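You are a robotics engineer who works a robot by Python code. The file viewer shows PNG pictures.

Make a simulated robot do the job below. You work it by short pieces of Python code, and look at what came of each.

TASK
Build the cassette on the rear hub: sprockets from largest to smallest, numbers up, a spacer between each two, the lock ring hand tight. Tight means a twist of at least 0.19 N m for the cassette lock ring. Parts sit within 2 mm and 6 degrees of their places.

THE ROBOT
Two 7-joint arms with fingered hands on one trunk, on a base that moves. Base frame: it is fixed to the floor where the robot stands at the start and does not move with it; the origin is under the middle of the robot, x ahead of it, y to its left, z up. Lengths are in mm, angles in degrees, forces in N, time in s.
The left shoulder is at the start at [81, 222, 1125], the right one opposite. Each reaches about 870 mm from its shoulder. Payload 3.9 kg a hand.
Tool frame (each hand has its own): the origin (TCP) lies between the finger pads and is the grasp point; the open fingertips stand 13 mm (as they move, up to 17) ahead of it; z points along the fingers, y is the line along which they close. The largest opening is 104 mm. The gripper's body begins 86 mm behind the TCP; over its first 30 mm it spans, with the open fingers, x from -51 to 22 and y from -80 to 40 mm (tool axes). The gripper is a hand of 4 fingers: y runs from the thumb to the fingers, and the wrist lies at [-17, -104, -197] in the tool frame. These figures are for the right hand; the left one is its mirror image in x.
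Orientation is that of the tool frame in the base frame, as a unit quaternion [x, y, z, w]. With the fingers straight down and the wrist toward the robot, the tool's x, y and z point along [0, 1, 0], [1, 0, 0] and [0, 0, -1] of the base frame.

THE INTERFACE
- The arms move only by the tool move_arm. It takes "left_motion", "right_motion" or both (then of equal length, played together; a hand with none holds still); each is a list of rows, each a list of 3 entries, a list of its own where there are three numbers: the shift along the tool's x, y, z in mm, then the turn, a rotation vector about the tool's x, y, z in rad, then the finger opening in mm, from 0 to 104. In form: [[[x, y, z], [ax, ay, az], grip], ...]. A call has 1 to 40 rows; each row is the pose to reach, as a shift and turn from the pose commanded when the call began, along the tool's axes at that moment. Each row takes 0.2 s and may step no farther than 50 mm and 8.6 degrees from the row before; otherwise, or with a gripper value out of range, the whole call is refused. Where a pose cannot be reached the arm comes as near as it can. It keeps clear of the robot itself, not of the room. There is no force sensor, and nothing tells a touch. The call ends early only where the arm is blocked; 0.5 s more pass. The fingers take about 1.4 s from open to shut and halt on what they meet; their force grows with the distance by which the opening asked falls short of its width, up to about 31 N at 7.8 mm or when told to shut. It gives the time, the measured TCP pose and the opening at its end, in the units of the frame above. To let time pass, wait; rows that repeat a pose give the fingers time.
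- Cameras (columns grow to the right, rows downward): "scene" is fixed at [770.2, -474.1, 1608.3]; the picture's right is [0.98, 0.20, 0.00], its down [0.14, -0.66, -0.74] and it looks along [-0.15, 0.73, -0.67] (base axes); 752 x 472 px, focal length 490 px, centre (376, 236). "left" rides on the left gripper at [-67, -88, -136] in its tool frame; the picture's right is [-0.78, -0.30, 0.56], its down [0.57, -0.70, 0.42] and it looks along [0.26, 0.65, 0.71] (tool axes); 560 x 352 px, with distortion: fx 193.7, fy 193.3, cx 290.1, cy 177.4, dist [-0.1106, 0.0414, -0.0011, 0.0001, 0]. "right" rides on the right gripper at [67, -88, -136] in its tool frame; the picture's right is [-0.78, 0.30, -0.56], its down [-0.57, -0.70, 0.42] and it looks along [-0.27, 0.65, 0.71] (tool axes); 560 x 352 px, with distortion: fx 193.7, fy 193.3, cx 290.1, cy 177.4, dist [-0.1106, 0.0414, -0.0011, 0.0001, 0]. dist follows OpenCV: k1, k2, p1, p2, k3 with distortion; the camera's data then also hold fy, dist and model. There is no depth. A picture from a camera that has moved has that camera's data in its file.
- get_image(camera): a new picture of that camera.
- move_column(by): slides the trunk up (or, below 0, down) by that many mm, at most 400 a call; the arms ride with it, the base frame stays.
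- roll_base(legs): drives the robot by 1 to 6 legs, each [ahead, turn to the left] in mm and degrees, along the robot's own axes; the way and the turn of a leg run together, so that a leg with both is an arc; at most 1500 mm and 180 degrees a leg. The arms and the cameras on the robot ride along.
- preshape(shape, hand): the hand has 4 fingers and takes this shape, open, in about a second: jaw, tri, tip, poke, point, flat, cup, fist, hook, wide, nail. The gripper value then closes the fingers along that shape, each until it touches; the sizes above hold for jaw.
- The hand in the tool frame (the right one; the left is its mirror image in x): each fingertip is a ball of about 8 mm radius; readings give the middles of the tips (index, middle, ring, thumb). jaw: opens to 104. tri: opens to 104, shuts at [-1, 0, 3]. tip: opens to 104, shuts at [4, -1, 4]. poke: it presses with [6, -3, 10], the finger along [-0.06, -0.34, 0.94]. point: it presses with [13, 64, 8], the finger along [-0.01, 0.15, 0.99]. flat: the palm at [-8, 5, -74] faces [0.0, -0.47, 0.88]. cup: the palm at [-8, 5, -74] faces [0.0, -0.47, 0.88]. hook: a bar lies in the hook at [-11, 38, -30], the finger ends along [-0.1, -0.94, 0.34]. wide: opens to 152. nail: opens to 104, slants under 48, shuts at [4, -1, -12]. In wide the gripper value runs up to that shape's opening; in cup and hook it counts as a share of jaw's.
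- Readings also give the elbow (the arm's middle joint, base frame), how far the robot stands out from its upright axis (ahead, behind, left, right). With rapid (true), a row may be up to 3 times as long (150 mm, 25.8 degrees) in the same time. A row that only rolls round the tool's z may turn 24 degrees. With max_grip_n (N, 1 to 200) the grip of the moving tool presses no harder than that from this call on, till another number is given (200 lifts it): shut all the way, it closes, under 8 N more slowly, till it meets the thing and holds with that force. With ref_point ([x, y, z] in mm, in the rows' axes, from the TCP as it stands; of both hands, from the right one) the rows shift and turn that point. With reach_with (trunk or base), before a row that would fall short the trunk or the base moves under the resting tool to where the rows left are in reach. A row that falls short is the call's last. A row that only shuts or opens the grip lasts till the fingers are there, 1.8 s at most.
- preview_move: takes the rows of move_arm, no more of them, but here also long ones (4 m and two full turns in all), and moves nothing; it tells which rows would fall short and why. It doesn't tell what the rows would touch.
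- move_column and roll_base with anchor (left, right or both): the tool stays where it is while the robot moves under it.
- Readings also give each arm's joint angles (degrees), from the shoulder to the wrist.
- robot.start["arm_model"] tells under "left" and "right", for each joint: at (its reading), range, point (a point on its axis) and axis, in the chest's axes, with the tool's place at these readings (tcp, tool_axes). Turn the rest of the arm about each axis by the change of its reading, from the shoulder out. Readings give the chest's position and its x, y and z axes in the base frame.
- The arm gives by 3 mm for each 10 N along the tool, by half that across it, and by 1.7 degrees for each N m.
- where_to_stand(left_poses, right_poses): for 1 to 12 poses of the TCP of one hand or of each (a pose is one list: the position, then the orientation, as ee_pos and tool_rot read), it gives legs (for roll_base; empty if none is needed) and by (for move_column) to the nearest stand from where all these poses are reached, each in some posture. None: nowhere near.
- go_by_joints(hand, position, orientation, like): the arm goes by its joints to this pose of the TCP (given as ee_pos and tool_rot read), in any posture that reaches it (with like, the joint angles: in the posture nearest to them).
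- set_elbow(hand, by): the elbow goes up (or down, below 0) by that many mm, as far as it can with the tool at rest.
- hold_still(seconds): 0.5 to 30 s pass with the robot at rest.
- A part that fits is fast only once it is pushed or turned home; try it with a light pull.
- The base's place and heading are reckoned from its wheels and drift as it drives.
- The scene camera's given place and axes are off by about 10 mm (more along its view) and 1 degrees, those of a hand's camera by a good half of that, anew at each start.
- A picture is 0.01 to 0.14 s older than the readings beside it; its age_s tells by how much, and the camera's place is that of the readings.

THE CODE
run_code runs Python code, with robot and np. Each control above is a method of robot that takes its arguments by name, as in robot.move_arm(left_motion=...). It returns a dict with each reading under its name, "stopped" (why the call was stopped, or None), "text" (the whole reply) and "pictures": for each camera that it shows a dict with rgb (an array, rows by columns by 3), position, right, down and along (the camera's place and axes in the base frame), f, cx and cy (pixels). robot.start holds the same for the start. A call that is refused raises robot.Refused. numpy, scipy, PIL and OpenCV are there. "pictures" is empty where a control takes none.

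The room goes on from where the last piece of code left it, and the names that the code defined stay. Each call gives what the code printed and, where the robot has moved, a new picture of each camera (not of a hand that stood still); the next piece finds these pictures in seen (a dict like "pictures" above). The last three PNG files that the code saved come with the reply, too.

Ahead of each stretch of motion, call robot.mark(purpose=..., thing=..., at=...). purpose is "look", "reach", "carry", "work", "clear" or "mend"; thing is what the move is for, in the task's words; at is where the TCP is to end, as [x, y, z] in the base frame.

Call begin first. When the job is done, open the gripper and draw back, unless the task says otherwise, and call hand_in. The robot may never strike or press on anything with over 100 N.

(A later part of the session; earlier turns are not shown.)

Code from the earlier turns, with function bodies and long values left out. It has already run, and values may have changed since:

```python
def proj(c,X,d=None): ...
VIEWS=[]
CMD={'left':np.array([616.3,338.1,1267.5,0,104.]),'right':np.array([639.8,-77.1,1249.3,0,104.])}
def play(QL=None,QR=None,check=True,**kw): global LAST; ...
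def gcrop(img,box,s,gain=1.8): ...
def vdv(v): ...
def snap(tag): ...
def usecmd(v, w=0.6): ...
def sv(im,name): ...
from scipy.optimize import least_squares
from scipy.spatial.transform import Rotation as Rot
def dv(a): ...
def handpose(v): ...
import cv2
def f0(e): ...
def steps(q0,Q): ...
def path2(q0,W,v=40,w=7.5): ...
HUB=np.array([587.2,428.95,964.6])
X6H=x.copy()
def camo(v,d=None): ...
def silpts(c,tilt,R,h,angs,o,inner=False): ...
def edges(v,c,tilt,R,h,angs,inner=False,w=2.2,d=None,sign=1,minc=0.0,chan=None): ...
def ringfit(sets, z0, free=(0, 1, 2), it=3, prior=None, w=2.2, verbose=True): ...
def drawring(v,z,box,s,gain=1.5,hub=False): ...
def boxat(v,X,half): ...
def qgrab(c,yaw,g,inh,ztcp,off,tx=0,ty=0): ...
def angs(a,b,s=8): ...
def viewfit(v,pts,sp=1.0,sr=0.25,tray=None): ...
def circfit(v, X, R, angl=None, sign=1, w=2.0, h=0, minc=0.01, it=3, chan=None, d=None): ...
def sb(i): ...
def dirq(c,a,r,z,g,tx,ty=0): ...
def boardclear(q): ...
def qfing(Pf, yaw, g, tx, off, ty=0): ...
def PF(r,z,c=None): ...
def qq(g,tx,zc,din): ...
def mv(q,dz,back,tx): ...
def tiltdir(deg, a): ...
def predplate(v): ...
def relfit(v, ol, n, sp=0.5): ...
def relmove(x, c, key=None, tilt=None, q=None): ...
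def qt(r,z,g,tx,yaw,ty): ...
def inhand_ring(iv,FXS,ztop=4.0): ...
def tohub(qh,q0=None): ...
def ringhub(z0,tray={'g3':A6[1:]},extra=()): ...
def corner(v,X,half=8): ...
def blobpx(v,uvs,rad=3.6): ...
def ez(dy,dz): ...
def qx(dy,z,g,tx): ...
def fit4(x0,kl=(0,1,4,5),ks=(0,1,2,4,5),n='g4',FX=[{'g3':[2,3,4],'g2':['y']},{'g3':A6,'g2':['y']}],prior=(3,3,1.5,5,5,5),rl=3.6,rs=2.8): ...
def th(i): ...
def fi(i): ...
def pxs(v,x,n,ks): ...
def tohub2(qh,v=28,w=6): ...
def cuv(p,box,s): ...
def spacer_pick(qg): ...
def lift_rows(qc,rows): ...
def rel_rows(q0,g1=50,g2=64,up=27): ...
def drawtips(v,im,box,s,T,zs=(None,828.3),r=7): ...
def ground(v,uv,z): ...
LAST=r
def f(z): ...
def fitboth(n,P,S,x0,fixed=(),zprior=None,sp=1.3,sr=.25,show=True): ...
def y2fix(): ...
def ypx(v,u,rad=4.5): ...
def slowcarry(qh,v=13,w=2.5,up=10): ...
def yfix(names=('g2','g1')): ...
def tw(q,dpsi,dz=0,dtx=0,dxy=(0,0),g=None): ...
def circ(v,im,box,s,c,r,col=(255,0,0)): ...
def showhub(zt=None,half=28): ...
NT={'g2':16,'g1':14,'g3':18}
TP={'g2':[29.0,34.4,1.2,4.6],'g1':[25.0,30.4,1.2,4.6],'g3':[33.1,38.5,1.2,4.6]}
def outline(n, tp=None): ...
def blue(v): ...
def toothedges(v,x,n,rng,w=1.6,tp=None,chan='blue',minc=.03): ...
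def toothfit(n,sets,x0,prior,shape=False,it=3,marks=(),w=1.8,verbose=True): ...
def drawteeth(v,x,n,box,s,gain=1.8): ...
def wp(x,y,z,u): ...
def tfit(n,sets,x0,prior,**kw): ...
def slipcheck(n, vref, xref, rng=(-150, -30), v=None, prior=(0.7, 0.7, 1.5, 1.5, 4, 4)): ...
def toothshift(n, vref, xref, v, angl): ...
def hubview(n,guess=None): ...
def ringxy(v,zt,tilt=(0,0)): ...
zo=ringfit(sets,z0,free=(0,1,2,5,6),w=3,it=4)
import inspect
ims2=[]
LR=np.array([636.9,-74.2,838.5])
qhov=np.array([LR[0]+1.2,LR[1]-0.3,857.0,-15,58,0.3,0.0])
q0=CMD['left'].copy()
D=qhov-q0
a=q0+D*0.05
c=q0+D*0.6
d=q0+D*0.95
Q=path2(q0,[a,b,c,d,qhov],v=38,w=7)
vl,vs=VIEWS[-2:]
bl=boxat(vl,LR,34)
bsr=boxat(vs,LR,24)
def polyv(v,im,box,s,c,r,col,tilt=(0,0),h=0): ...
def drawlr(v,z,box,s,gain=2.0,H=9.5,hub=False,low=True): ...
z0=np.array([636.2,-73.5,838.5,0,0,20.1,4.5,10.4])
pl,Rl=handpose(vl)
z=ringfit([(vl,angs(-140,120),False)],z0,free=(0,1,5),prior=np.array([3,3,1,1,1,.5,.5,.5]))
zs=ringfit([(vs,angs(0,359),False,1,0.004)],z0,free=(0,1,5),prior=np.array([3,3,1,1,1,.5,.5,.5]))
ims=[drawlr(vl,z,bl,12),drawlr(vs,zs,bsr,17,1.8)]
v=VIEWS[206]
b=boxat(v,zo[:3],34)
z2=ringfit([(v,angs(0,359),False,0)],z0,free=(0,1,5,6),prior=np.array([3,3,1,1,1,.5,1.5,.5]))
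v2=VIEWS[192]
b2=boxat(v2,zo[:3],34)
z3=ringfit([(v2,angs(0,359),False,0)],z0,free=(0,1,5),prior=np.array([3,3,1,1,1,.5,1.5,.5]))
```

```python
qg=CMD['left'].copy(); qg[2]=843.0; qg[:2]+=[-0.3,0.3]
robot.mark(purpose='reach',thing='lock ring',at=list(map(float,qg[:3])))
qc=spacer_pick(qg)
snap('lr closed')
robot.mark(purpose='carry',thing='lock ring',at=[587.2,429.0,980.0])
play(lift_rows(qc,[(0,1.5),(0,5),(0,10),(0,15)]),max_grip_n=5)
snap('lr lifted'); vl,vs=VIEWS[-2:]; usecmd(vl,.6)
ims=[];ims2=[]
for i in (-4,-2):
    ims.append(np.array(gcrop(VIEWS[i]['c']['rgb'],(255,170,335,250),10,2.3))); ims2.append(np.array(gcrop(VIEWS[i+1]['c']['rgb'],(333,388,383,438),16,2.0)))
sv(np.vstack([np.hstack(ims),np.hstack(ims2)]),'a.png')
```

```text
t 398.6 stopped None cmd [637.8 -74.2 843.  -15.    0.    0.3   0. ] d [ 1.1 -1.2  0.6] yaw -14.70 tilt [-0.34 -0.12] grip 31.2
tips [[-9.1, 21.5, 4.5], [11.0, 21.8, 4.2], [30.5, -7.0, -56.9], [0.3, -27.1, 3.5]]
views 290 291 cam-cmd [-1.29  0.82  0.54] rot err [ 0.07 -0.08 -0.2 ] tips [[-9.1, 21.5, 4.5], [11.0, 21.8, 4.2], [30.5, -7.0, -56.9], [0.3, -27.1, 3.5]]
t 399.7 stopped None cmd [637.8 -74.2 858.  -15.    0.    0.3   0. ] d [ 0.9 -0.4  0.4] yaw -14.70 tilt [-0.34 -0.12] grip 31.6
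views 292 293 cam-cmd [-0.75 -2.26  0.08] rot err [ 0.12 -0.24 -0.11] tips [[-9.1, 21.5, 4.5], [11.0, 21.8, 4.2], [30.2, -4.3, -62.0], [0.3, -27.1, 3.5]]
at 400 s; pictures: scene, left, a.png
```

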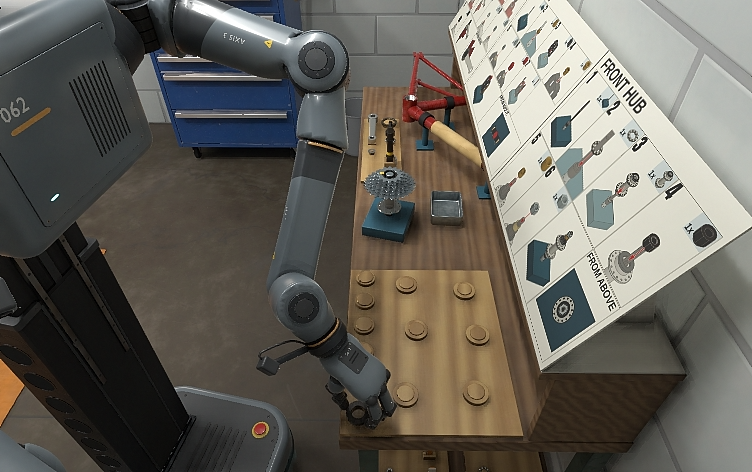

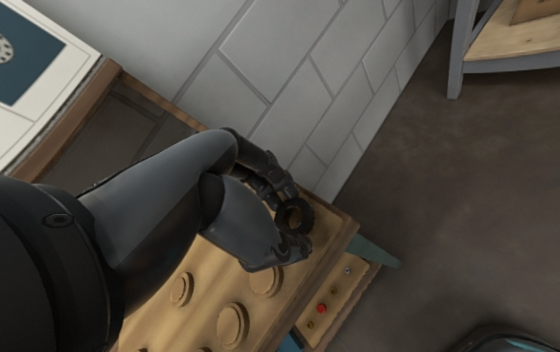

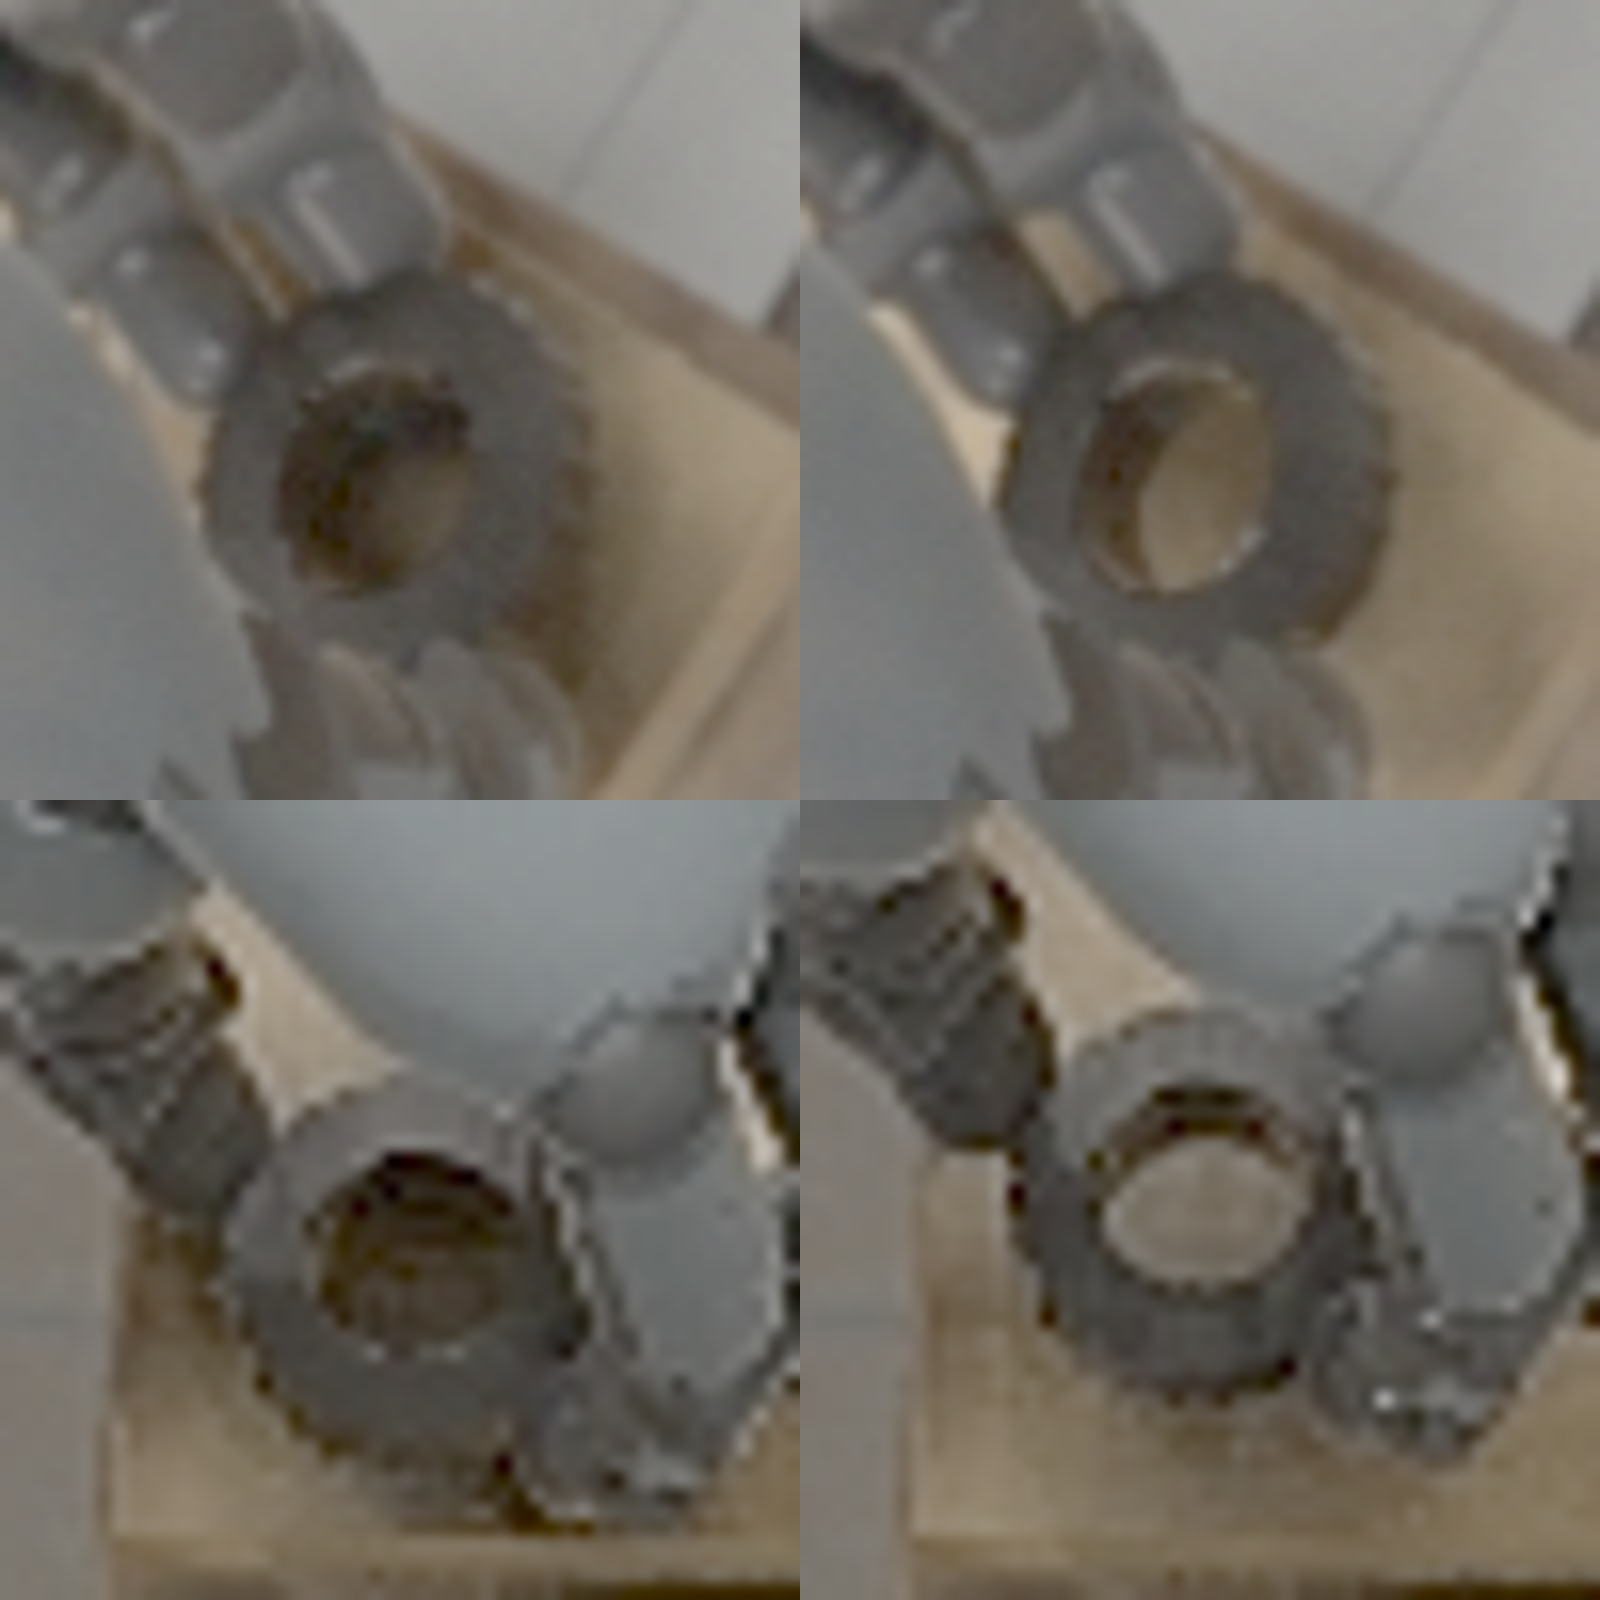

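```python
def lrfit(sets,z0,free=(0,1,2),it=3,prior=None,w=2.0,verbose=True):
    # z=[cx,cy,ztop,tx,ty,Ro,h,Ri,H]; sets: (view,angs,kind[,sign[,minc]]); kind o: outer silhouette, i: bore silhouette, t: bore top edge, T: outer top edge
    z=np.array(z0,float); free=list(free)
    def par(zz,k): return {'o':(zz[5],zz[6],False),'i':(zz[7],zz[8],True),'t':(zz[7],0,True),'T':(zz[5],0,False)}[k]
    for k in range(it):
        E=[]
        for s in sets:
            R_,h_,inn=par(z,s[2]); E.append(edges(s[0],z[:3],z[3:5],R_,h_,s[1],inn,w=w if k==0 else 1.2,sign=s[3] if len(s)>3 else 1,minc=s[4] if len(s)>4 else 0.008))
        def f(p):
            zz=z.copy(); zz[free]=p; r=[]
            for s,e in zip(sets,E):
                if not e: continue
                v=s[0]; R_,h_,inn=par(zz,s[2]); P,_=silpts(zz[:3],zz[3:5],R_,h_,[a[0] for a in e],camo(v),inn)
                r.append(np.einsum('ij,ij->i',proj(v['c'],P,v.get('d',vdv(v)))-np.array([a[1] for a in e]),np.array([a[2] for a in e]))/0.25)
            if prior is not None: r.append(((zz-np.array(z0))/prior)[free])
            return np.concatenate(r)
        s_=least_squares(f,z[free],loss='soft_l1',f_scale=1.0); z[free]=s_.x
    sd=np.sqrt(np.diag(np.linalg.pinv(s_.jac.T@s_.jac)))
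    if verbose: print('ring',z,'sd',sd,'n',[len(e) for e in E],'rms px',round(0.25*np.sqrt(np.mean(s_.fun**2)),2))
    return z
pl,Rl=handpose(vl); print(pl-CMD['left'][:3])
z0=np.r_[pl+Rl@np.array([0.5,-1.5,4.2]),0,0,20,6,10.6,11]
pr=np.array([3,3,2,3,3,.3,.4,.3,.5])
sets=[(vl,angs(-140,-50),'o'),(vl,angs(0,359,10),'i'),(vs,angs(-170,-80),'o'),(vs,angs(90,150),'o'),(vs,angs(0,359,10),'i')]
z=lrfit(sets,z0,free=(0,1,2,3,4,5,6,7,8),prior=pr)
n=Rl.T@Rot.from_rotvec(np.radians([z[3],z[4],0])).as_matrix()[:,2]
print('in hand',Rl.T@(z[:3]-pl),'normal',np.degrees(n[:2]))
sv(np.hstack([drawlr(vl,z,(265,185,325,245),14,2.3,H=z[8]),drawlr(vs,z,(338,392,378,432),21,2.0,H=z[8])]),'a.png')
```

```text
[-0.69 -0.71 -0.26]
ring [638.18 -74.66 853.63  -0.14  -0.06  19.68   6.08  10.58  10.9 ] sd [0.1  0.1  0.24 0.62 0.51 0.11 0.32 0.09 0.36] n [11, 32, 12, 8, 36] rms px 0.35
in hand [0.54 1.   4.09] normal [-0.12 -0.51]
at 400 s; pictures: a.png
```

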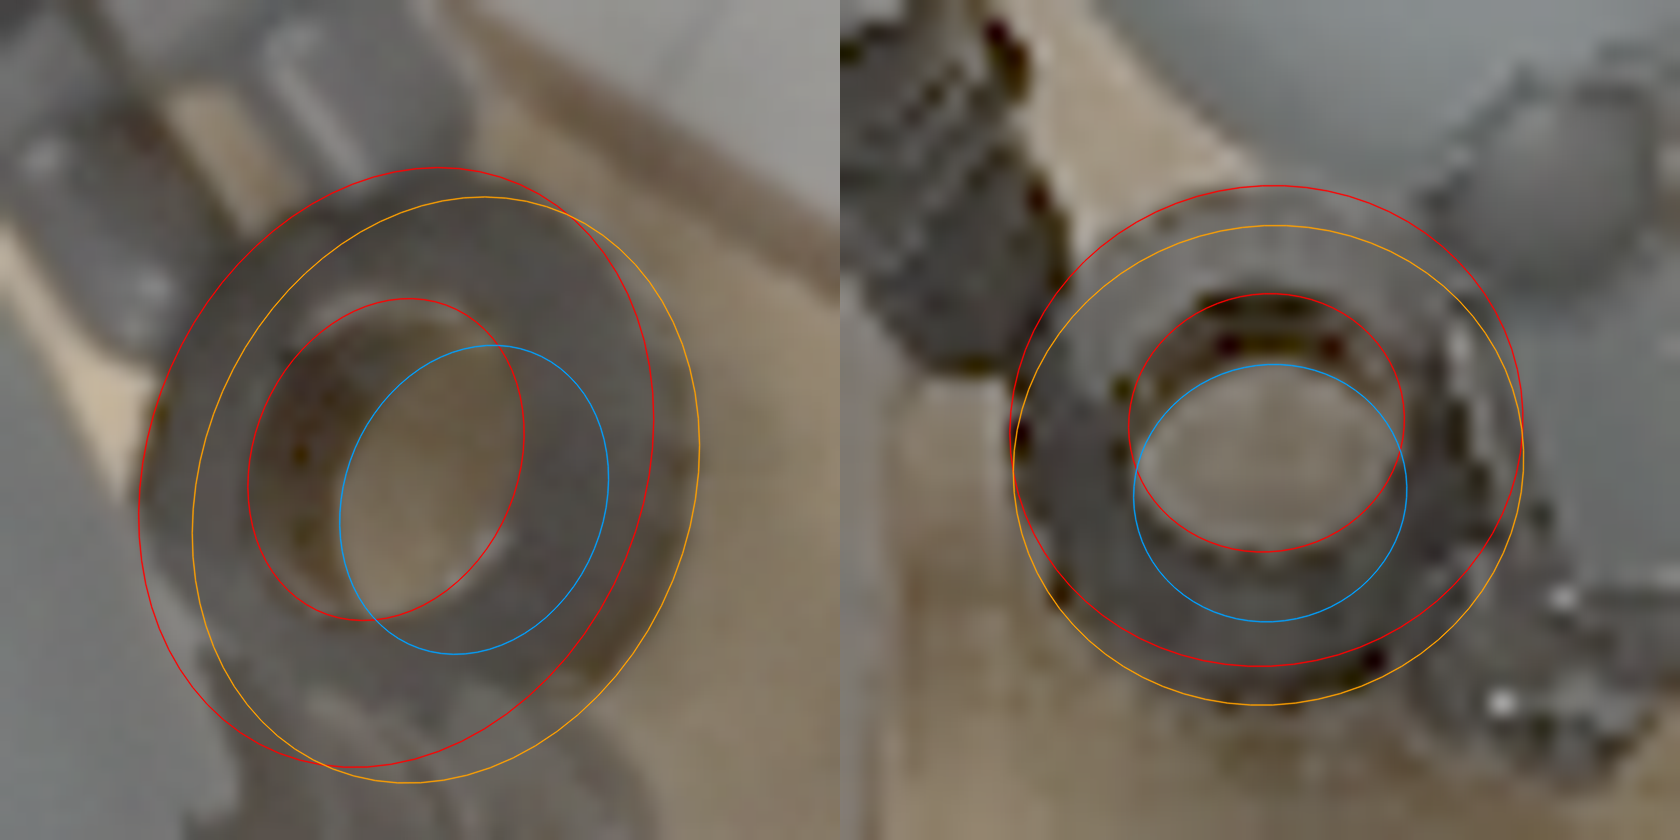

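```python
rb=np.array([0.54,1.0,4.1]); ZL=z.copy()
qh=qgrab(HUB,60,0,rb[:2],982.8,np.array([1.2,-0.4,-0.4]),tx=0.3)
Q=slowcarry(qh,v=14,w=2.6,up=8)
print(len(Q),steps(CMD['left'],Q)); print(np.round(Q[::3],1)); print(np.round(Q[-3:],1)); print(min(boardclear(q) for q in Q))
robot.mark(purpose='carry',thing='lock ring',at=list(map(float,qh[:3])))
play(Q,max_grip_n=5)
snap('lr hub hover'); vl,vs=VIEWS[-2:]; usecmd(vl,.6)
print(LAST['left_joint angles'],LAST['left_elbow'])
sv(np.hstack([np.array(gcrop(vl['c']['rgb'],(255,175,335,255),10,2.0)),np.array(gcrop(vs['c']['rgb'],(364,146,414,196),16,1.6))]),'a.png')
```

```text
40 (np.float64(14.141971799520707), np.float64(2.0998796158550235))
[[637.4 -70.7 862.5 -14.5   0.    0.3   0. ]
 [634.3 -40.1 885.5  -9.9   0.    0.3   0. ]
 [630.1   0.6 896.7  -3.8   0.    0.3   0. ]
 [625.8  42.2 903.7   2.4   0.    0.3   0. ]
 [621.5  84.1 908.6   8.6   0.    0.3   0. ]
 [617.1 126.1 912.4  14.9   0.    0.3   0. ]
 [612.8 168.1 916.3  21.2   0.    0.3   0. ]
 [608.5 210.1 921.   27.4   0.    0.3   0. ]
 [604.2 251.7 927.7  33.7   0.    0.3   0. ]
 [600.  292.6 938.   39.8   0.    0.3   0. ]
 [596.4 326.9 961.6  44.9   0.    0.3   0. ]
 [593.1 359.5 987.9  49.7   0.    0.3   0. ]
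 [588.7 401.5 990.1  56.    0.    0.3   0. ]
 [586.  428.2 983.2  60.    0.    0.3  -0. ]]
[[587.3 415.6 990.2  58.1   0.    0.3   0. ]
 [586.3 424.6 986.7  59.5   0.    0.3   0. ]
 [586.  428.2 983.2  60.    0.    0.3  -0. ]]
153
t 408.2 stopped None cmd [585.97 428.21 983.2   60.     0.     0.3   -0.  ] d [1.23 1.39 0.2 ] yaw 60.20 tilt [-0.14 -0.08] grip 31.6
views 294 295 cam-cmd [ 0.24 -1.38  0.57] rot err [-0.12 -0.04 -0.22] tips [[-9.1, 21.5, 4.5], [11.0, 21.8, 4.2], [30.2, -4.3, -62.0], [0.3, -27.1, 3.5]]
[75.0, 97.9, -119.4, 128.5, 31.4, -65.0, 133.1] [294.4, 498.2, 1399.9]
at 408 s; pictures: scene, right, left, a.png
```

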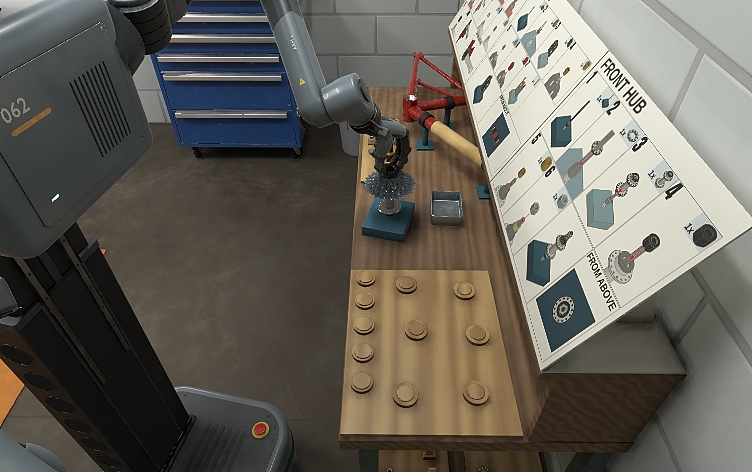

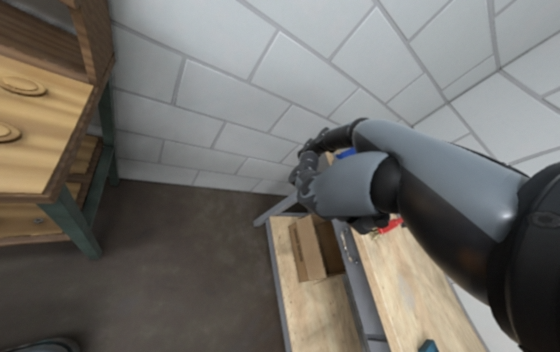

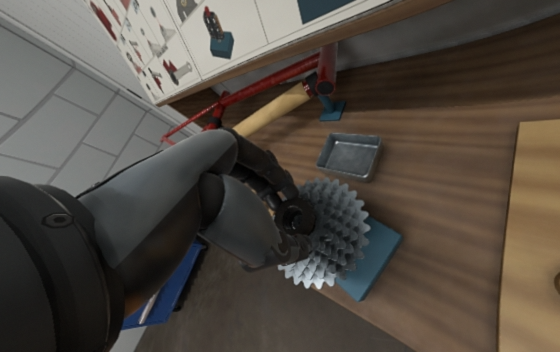

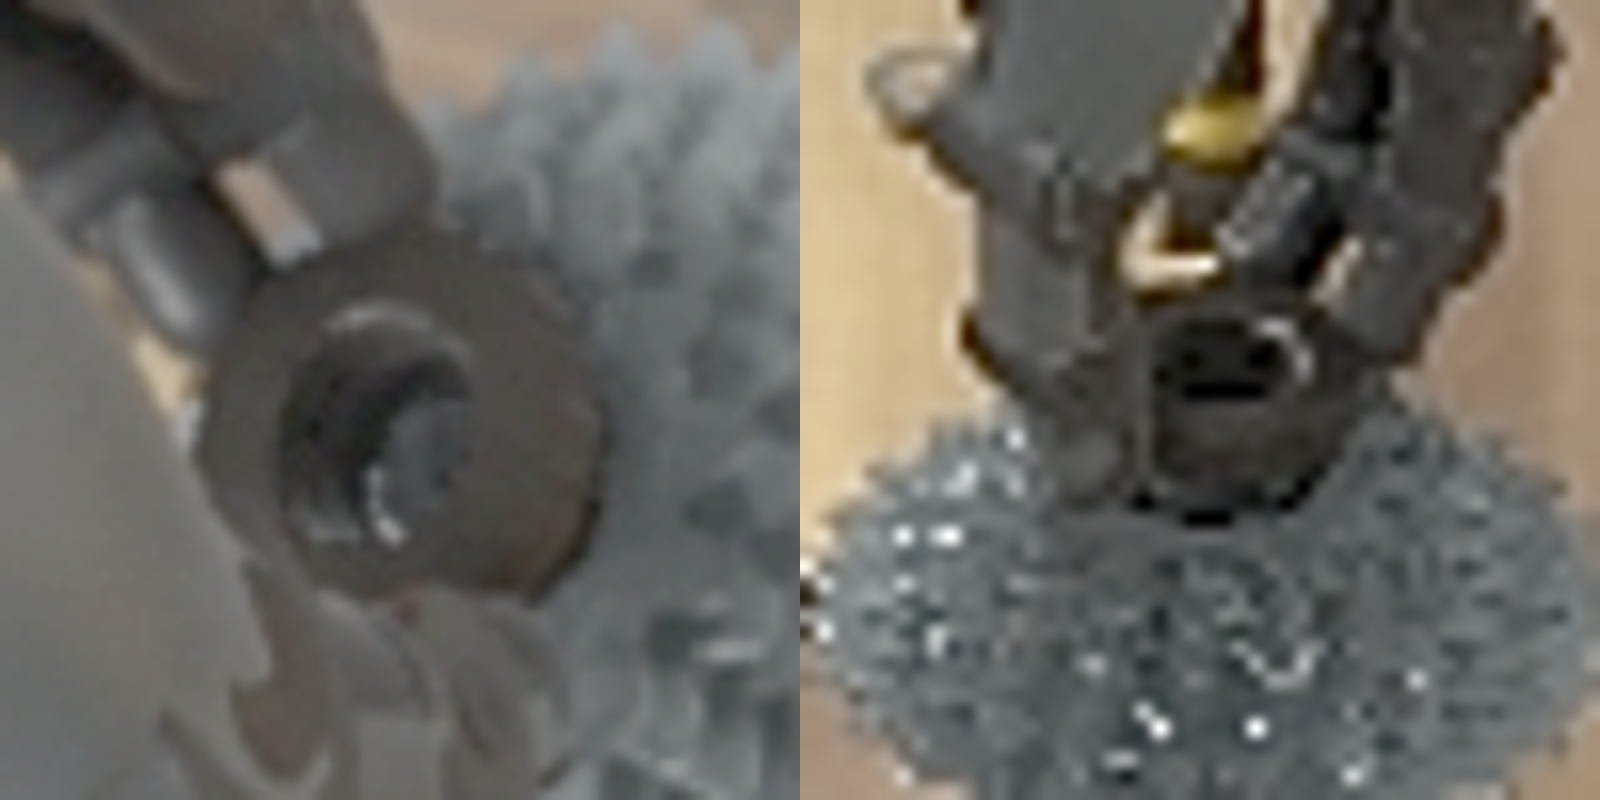

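```python
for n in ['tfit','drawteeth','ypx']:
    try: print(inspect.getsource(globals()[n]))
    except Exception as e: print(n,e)
pl,Rl=handpose(vl); print(pl-CMD['left'][:3])
z0=ZL.copy(); z0[:3]=pl+Rl@rb; z0[3:5]=0; print(z0[:3]-HUB)
im1=drawlr(vl,z0,(265,185,325,245),14,2.3,H=z0[8],hub=True); im2=drawlr(vs,z0,(369,150,409,190),21,2.0,H=z0[8],hub=True)
sv(np.hstack([im1,im2]),'a.png')
sv(gcrop(vl['c']['rgb'],(260,160,420,320),8,1.7),'b.png')
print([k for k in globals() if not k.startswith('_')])
```

```text
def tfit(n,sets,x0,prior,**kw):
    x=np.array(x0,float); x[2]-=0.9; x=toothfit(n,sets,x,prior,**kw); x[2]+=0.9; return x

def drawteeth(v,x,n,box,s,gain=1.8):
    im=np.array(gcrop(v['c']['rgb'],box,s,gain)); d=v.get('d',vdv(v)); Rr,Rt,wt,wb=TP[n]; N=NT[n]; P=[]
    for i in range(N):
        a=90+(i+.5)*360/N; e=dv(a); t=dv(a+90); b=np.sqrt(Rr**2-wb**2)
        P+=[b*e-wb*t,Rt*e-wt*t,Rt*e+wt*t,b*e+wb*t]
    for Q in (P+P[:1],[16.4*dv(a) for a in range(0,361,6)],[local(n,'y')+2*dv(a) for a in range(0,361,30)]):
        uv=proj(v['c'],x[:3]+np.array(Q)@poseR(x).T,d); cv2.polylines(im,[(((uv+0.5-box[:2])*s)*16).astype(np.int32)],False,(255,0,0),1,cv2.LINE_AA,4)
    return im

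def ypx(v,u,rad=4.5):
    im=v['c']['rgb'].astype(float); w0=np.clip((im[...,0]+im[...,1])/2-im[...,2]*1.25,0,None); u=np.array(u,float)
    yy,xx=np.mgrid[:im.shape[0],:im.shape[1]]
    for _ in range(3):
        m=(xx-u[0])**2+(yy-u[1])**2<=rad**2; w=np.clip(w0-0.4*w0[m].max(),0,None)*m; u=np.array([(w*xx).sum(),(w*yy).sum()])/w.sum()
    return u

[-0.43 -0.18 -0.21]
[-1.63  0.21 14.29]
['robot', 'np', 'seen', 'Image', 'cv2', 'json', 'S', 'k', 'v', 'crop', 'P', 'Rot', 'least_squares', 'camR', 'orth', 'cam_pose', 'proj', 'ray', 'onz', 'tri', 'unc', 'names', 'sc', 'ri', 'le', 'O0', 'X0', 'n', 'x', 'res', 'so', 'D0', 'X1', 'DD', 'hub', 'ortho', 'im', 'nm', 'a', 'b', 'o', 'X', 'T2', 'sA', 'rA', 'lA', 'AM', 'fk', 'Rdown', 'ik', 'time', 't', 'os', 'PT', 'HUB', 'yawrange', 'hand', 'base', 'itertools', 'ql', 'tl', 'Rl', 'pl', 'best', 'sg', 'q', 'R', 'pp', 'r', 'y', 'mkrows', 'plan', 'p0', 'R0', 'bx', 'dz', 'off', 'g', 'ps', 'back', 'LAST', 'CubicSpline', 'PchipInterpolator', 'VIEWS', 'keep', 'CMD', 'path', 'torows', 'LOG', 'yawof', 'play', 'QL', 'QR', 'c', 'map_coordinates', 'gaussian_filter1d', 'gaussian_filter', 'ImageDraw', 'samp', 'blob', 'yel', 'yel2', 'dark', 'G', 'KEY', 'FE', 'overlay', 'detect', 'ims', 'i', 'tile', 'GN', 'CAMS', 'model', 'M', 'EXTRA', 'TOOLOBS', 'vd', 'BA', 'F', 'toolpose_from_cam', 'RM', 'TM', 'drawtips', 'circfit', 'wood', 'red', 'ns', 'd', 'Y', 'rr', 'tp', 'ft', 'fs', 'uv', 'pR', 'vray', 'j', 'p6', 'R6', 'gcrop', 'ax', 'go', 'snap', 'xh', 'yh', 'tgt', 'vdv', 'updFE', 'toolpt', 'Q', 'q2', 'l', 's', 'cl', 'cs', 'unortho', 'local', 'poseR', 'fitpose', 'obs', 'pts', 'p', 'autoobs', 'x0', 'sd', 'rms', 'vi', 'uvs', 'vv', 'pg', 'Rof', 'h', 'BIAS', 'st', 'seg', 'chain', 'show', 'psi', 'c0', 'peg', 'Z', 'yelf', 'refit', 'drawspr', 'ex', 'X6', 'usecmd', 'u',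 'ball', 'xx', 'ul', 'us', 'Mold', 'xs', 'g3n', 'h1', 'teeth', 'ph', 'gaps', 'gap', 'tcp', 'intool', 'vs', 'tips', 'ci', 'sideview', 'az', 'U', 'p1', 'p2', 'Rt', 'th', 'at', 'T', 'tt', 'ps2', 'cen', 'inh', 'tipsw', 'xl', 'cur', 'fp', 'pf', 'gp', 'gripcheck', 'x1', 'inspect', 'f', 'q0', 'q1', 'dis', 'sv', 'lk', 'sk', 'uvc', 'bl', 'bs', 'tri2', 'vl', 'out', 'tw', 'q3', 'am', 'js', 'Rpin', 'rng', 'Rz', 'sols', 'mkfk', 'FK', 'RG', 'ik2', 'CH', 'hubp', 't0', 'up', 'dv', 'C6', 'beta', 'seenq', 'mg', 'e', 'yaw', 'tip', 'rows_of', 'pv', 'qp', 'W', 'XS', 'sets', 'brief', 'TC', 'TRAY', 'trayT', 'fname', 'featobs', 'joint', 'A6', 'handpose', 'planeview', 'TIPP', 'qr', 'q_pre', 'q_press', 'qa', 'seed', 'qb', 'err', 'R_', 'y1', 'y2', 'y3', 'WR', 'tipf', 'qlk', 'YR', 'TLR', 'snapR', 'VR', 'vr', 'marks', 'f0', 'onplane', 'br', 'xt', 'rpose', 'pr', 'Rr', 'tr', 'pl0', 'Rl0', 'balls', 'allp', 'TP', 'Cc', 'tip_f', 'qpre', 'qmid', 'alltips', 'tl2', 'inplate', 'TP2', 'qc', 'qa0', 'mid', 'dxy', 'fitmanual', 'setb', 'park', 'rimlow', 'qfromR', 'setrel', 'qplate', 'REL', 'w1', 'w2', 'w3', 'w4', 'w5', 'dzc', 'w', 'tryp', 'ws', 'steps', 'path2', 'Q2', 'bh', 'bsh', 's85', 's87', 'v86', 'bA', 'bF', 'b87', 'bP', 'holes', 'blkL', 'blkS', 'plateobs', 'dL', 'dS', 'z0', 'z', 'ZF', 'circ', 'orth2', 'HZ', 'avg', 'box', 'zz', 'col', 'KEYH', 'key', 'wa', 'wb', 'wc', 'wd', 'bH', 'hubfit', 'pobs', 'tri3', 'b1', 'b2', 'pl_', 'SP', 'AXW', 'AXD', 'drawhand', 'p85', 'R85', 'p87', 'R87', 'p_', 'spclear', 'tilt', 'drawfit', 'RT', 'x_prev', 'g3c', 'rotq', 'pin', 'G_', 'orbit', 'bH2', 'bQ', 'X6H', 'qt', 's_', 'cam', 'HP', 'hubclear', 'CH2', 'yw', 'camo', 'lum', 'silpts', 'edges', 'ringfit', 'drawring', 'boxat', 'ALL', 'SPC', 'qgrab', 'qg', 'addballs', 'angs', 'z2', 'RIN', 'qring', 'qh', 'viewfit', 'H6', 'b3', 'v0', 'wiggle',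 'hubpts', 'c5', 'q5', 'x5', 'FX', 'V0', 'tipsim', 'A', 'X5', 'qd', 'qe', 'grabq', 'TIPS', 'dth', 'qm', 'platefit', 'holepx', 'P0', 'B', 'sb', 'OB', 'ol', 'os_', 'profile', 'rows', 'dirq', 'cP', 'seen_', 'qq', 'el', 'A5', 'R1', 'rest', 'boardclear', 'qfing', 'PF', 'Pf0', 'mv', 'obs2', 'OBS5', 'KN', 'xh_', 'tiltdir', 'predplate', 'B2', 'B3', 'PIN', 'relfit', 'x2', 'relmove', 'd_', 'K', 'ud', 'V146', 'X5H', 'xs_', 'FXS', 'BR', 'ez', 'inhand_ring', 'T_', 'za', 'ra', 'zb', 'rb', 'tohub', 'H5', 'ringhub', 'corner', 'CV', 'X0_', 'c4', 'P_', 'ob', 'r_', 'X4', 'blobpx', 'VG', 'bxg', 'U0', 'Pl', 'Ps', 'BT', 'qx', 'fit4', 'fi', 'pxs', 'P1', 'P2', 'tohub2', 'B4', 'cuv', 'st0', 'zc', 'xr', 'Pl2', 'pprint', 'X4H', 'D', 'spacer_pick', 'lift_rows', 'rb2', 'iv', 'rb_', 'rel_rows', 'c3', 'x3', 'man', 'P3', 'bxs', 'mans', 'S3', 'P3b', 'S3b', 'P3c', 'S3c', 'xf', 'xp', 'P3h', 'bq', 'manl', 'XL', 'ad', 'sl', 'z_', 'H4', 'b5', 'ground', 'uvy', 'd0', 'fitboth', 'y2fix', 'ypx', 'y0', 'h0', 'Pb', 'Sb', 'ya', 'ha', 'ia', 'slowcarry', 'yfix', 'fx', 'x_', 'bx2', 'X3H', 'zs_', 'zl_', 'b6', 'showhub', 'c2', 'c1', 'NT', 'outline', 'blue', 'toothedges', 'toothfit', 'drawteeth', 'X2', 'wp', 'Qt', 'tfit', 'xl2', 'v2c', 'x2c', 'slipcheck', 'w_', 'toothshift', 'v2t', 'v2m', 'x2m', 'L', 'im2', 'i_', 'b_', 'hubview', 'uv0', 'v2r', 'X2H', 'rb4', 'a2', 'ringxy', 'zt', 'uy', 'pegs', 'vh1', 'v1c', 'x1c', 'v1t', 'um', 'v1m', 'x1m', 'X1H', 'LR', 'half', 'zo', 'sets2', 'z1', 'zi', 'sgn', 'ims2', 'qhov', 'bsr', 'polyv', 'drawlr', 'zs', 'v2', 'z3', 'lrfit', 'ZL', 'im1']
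at 408 s; pictures: a.png, b.png
```

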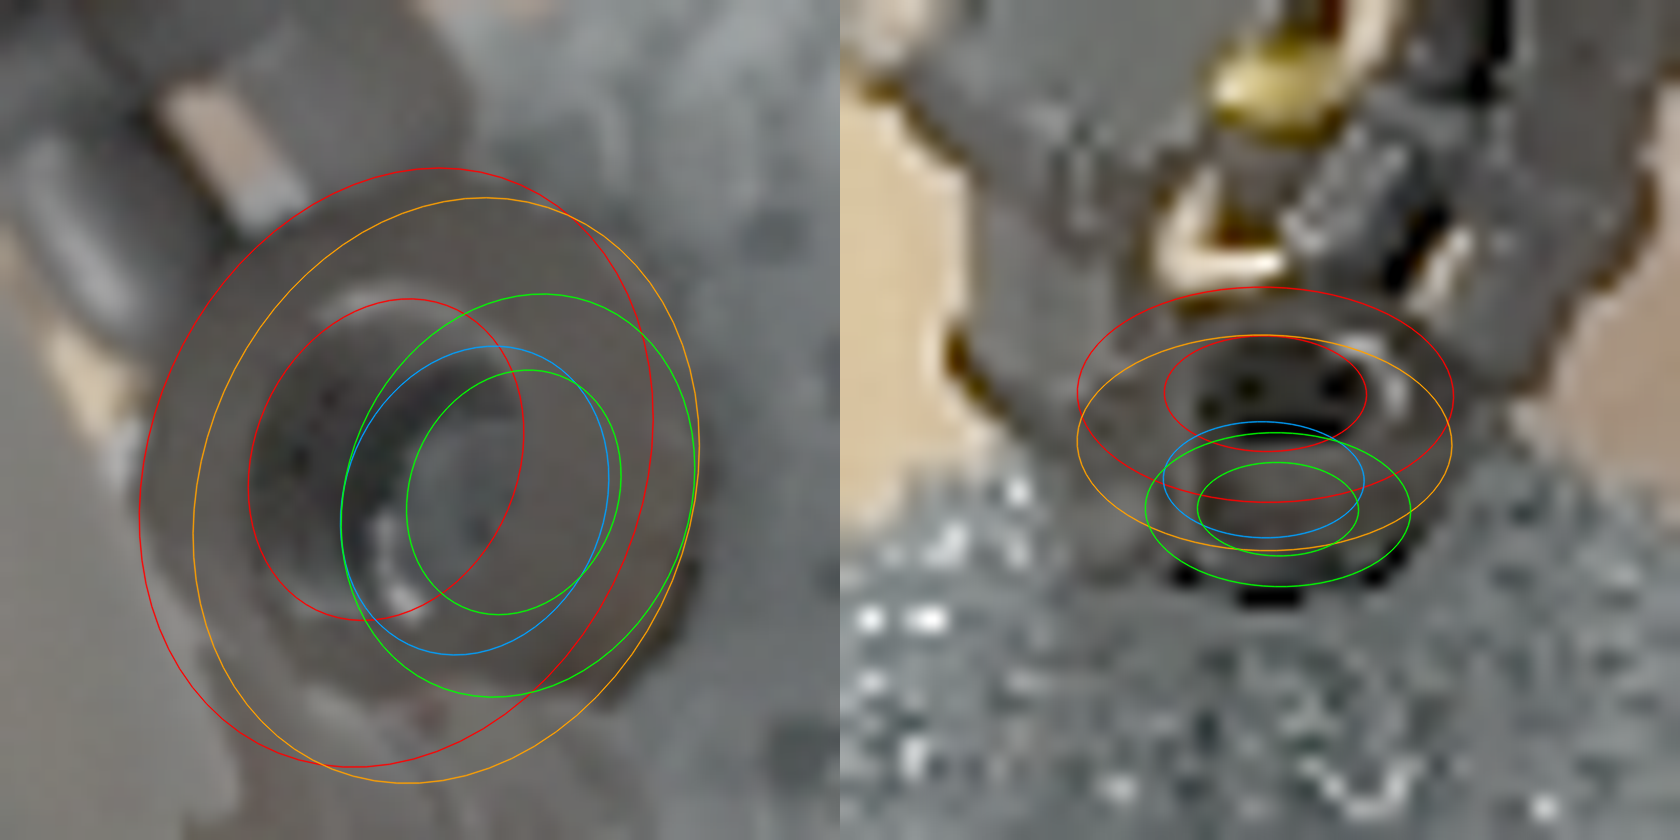

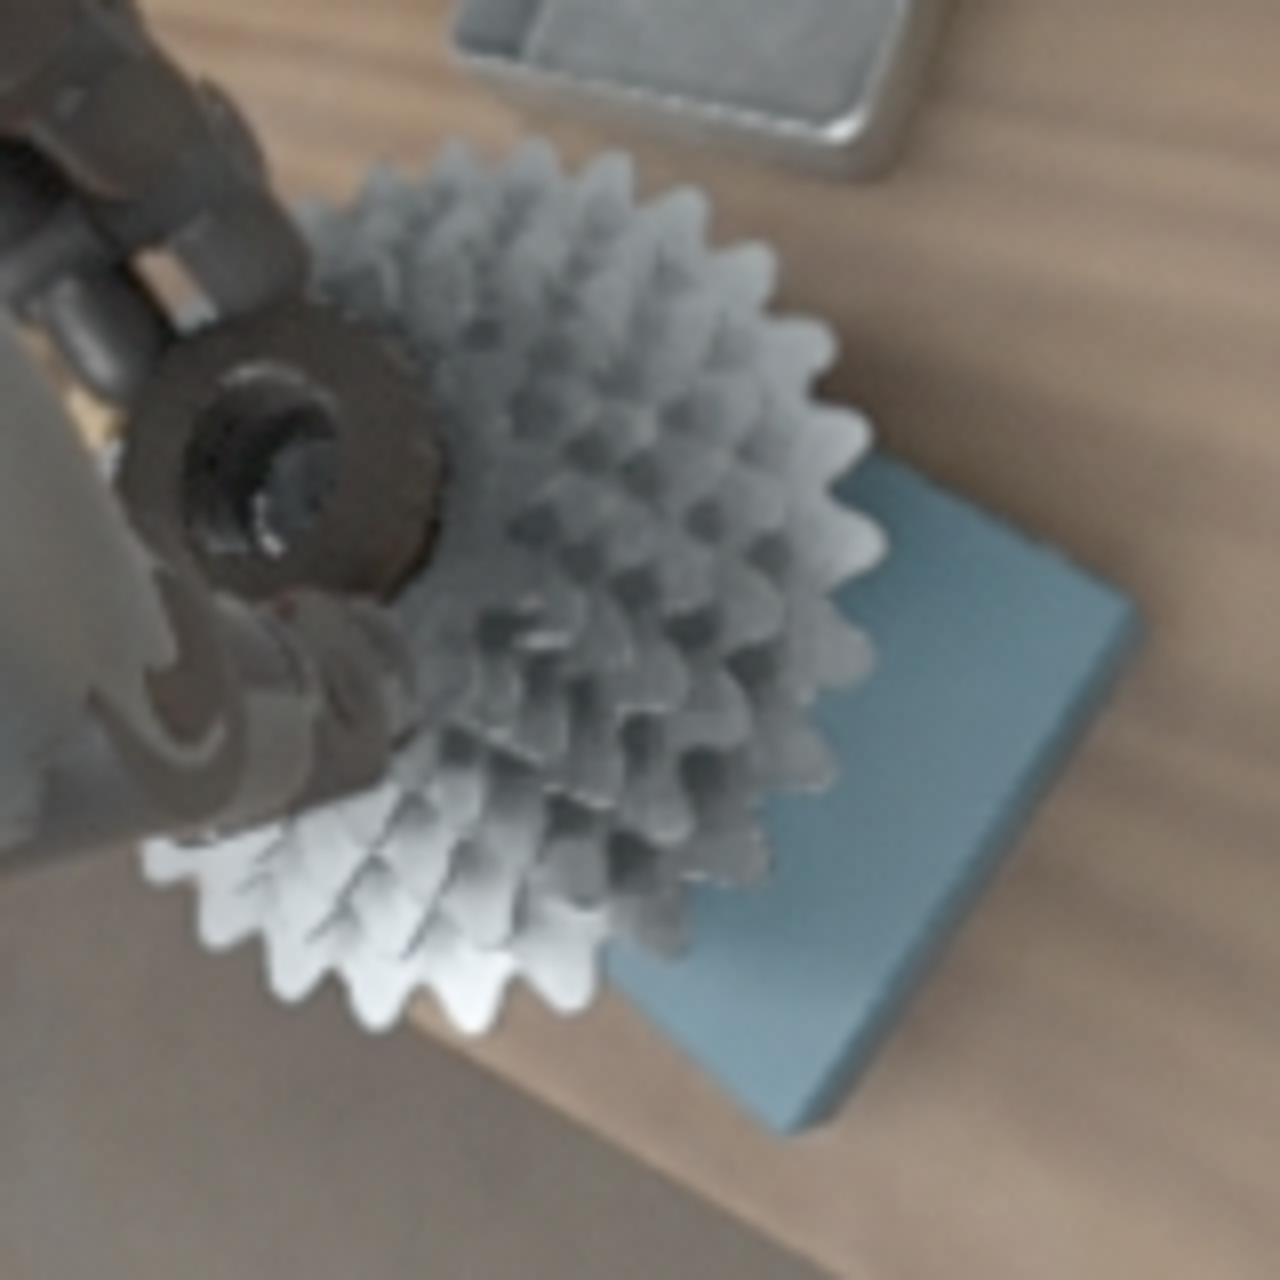

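```python
vr_=VIEWS[260]; print(vr_['tag'],vr_['cmd'],'d' in vr_)
uv,zc,n=circfit(vr_,HUB,8.5,sign=-1,w=2.6); print(zc,n)
vr_.pop('d',None); viewfit(vr_,[(HUB,uv,.1)]); pr_,Rr_=handpose(vr_); print('ref true-cmd',pr_-vr_['cmd'][:3])
def orthop(v,c,half,s,d=None):
    g=np.arange(-half,half,1/s); A,B=np.meshgrid(g,-g); P=np.array(c)+np.stack([A,B,0*A],-1)
    uv=proj(v['c'],P.reshape(-1,3),v.get('d',vdv(v)) if d is None else d)
    return cv2.remap(v['c']['rgb'],uv[:,0].reshape(A.shape).astype('f4'),uv[:,1].reshape(A.shape).astype('f4'),cv2.INTER_CUBIC)
c6_=np.r_[HUB[:2],938.6]
A_=orthop(vr_,c6_,70,6); B_=orthop(vl,c6_,70,6)
gam=lambda im:(255*(im/255.)**(1/1.7)).astype('u1')
sv(np.hstack([gam(A_),gam(B_)]),'a.png')
print(TP,NT,X6H)
```

```text
g2 released [585.75 425.62 992.71  58.69  72.     1.08   0.15] True
[587.17 428.95   8.45] 24
view err [ 1.13 -0.97  0.14  0.2   0.22 -0.06] res [ 0.1 -0.1]
ref true-cmd [ 1.87 -1.41 -0.68]
{'g2': [29.0, 34.4, 1.9, 5.2], 'g1': [25.0, 30.4, 1.9, 5.2], 'g3': [33.1, 38.5, 1.2, 4.6]} {'g2': 16, 'g1': 14, 'g3': 18} [ 587.1   429.31  939.52 -181.93   -0.17   -0.14]
at 408 s; pictures: a.png
```

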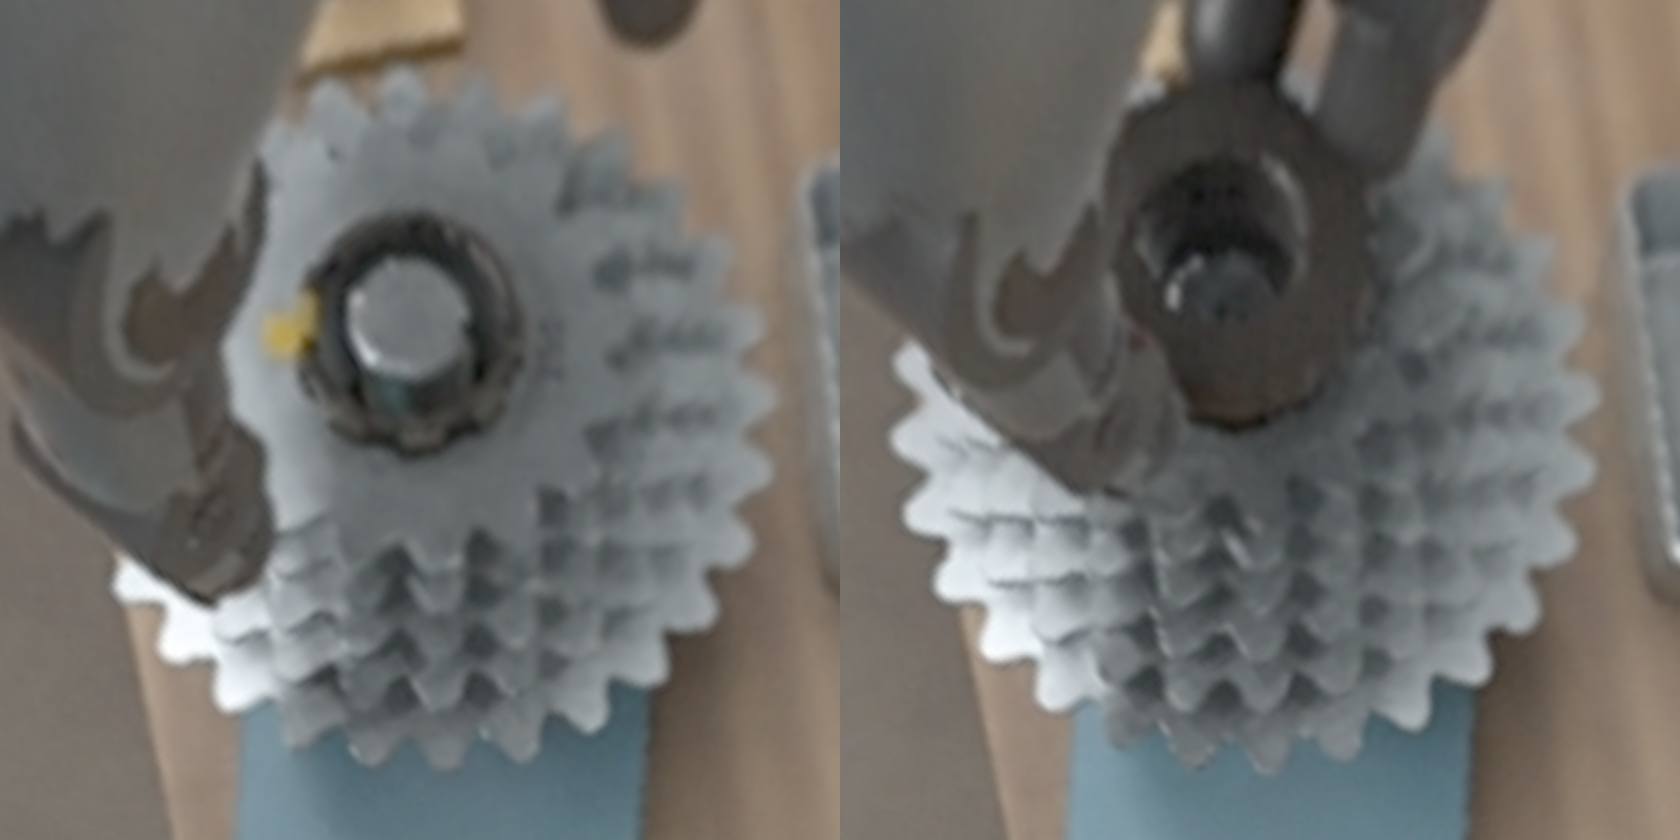

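```python
def regteeth(v,ref,angl,R=54,z=938.6,half=8,s=6,srch=4,minq=.9,verbose=False):
    pts=[]
    for a in angl:
        c=np.r_[HUB[:2],z]+R*dv(a)
        T=orthop(ref,c,half,s).astype('f4'); I=orthop(v,c,half+srch,s).astype('f4')
        M=cv2.matchTemplate(np.sqrt(I),np.sqrt(T),cv2.TM_CCOEFF_NORMED); j,i=np.unravel_index(M.argmax(),M.shape)
        if M.max()<minq or not(0<i<M.shape[1]-1 and 0<j<M.shape[0]-1): continue
        di=(M[j,i-1]-M[j,i+1])/(2*(M[j,i-1]-2*M[j,i]+M[j,i+1])); dj=(M[j-1,i]-M[j+1,i])/(2*(M[j-1,i]-2*M[j,i]+M[j+1,i]))
        sh=np.array([(i+di)/s-srch,-((j+dj)/s-srch),0])
        if verbose: print(a,round(float(M.max()),3),sh[:2])
        pts.append((c,proj(v['c'],c+sh,v.get('d',vdv(v)))[0],0.3))
    return pts
vl.pop('d',None)
pts=regteeth(vl,vr_,range(-150,45,13),verbose=True)
viewfit(vl,pts,sp=1.2,sr=0.2)
pl,Rl=handpose(vl); print('true-cmd',pl-CMD['left'][:3])
z0=ZL.copy(); z0[:3]=pl+Rl@rb; z0[3:5]=0; print('ring-hub',z0[:3]-HUB)
im1=drawlr(vl,z0,(265,185,325,245),14,2.3,H=z0[8],hub=True); im2=drawlr(vs,z0,(369,150,409,190),21,2.0,H=z0[8],hub=True)
sv(np.hstack([im1,im2]),'a.png')
```

```text
-124 0.933 [-3.38  0.02]
-72 0.958 [-2.94 -0.03]
-59 0.973 [-2.92  0.23]
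-46 0.983 [-2.88  0.32]
-33 0.975 [-2.84  0.12]
-20 0.987 [-2.88  0.15]
-7 0.976 [-2.84  0.35]
6 0.955 [-2.99  0.39]
19 0.946 [-3.21  0.46]
32 0.925 [-3.59  0.71]
view err [ 1.52 -1.48  0.95  0.25  0.15  0.01] res [ 0.3 -0.3 -0.4 -0.1  0.3  0.2  0.3  0.3 -0.5  0.1 -0.5 -0.  -0.2  0.4 -0.1  0.1  0.2 -0.3  1.1 -0.9]
true-cmd [ 2.59  0.06 -1.13]
ring-hub [ 1.4   0.45 13.36]
at 408 s; pictures: a.png
```

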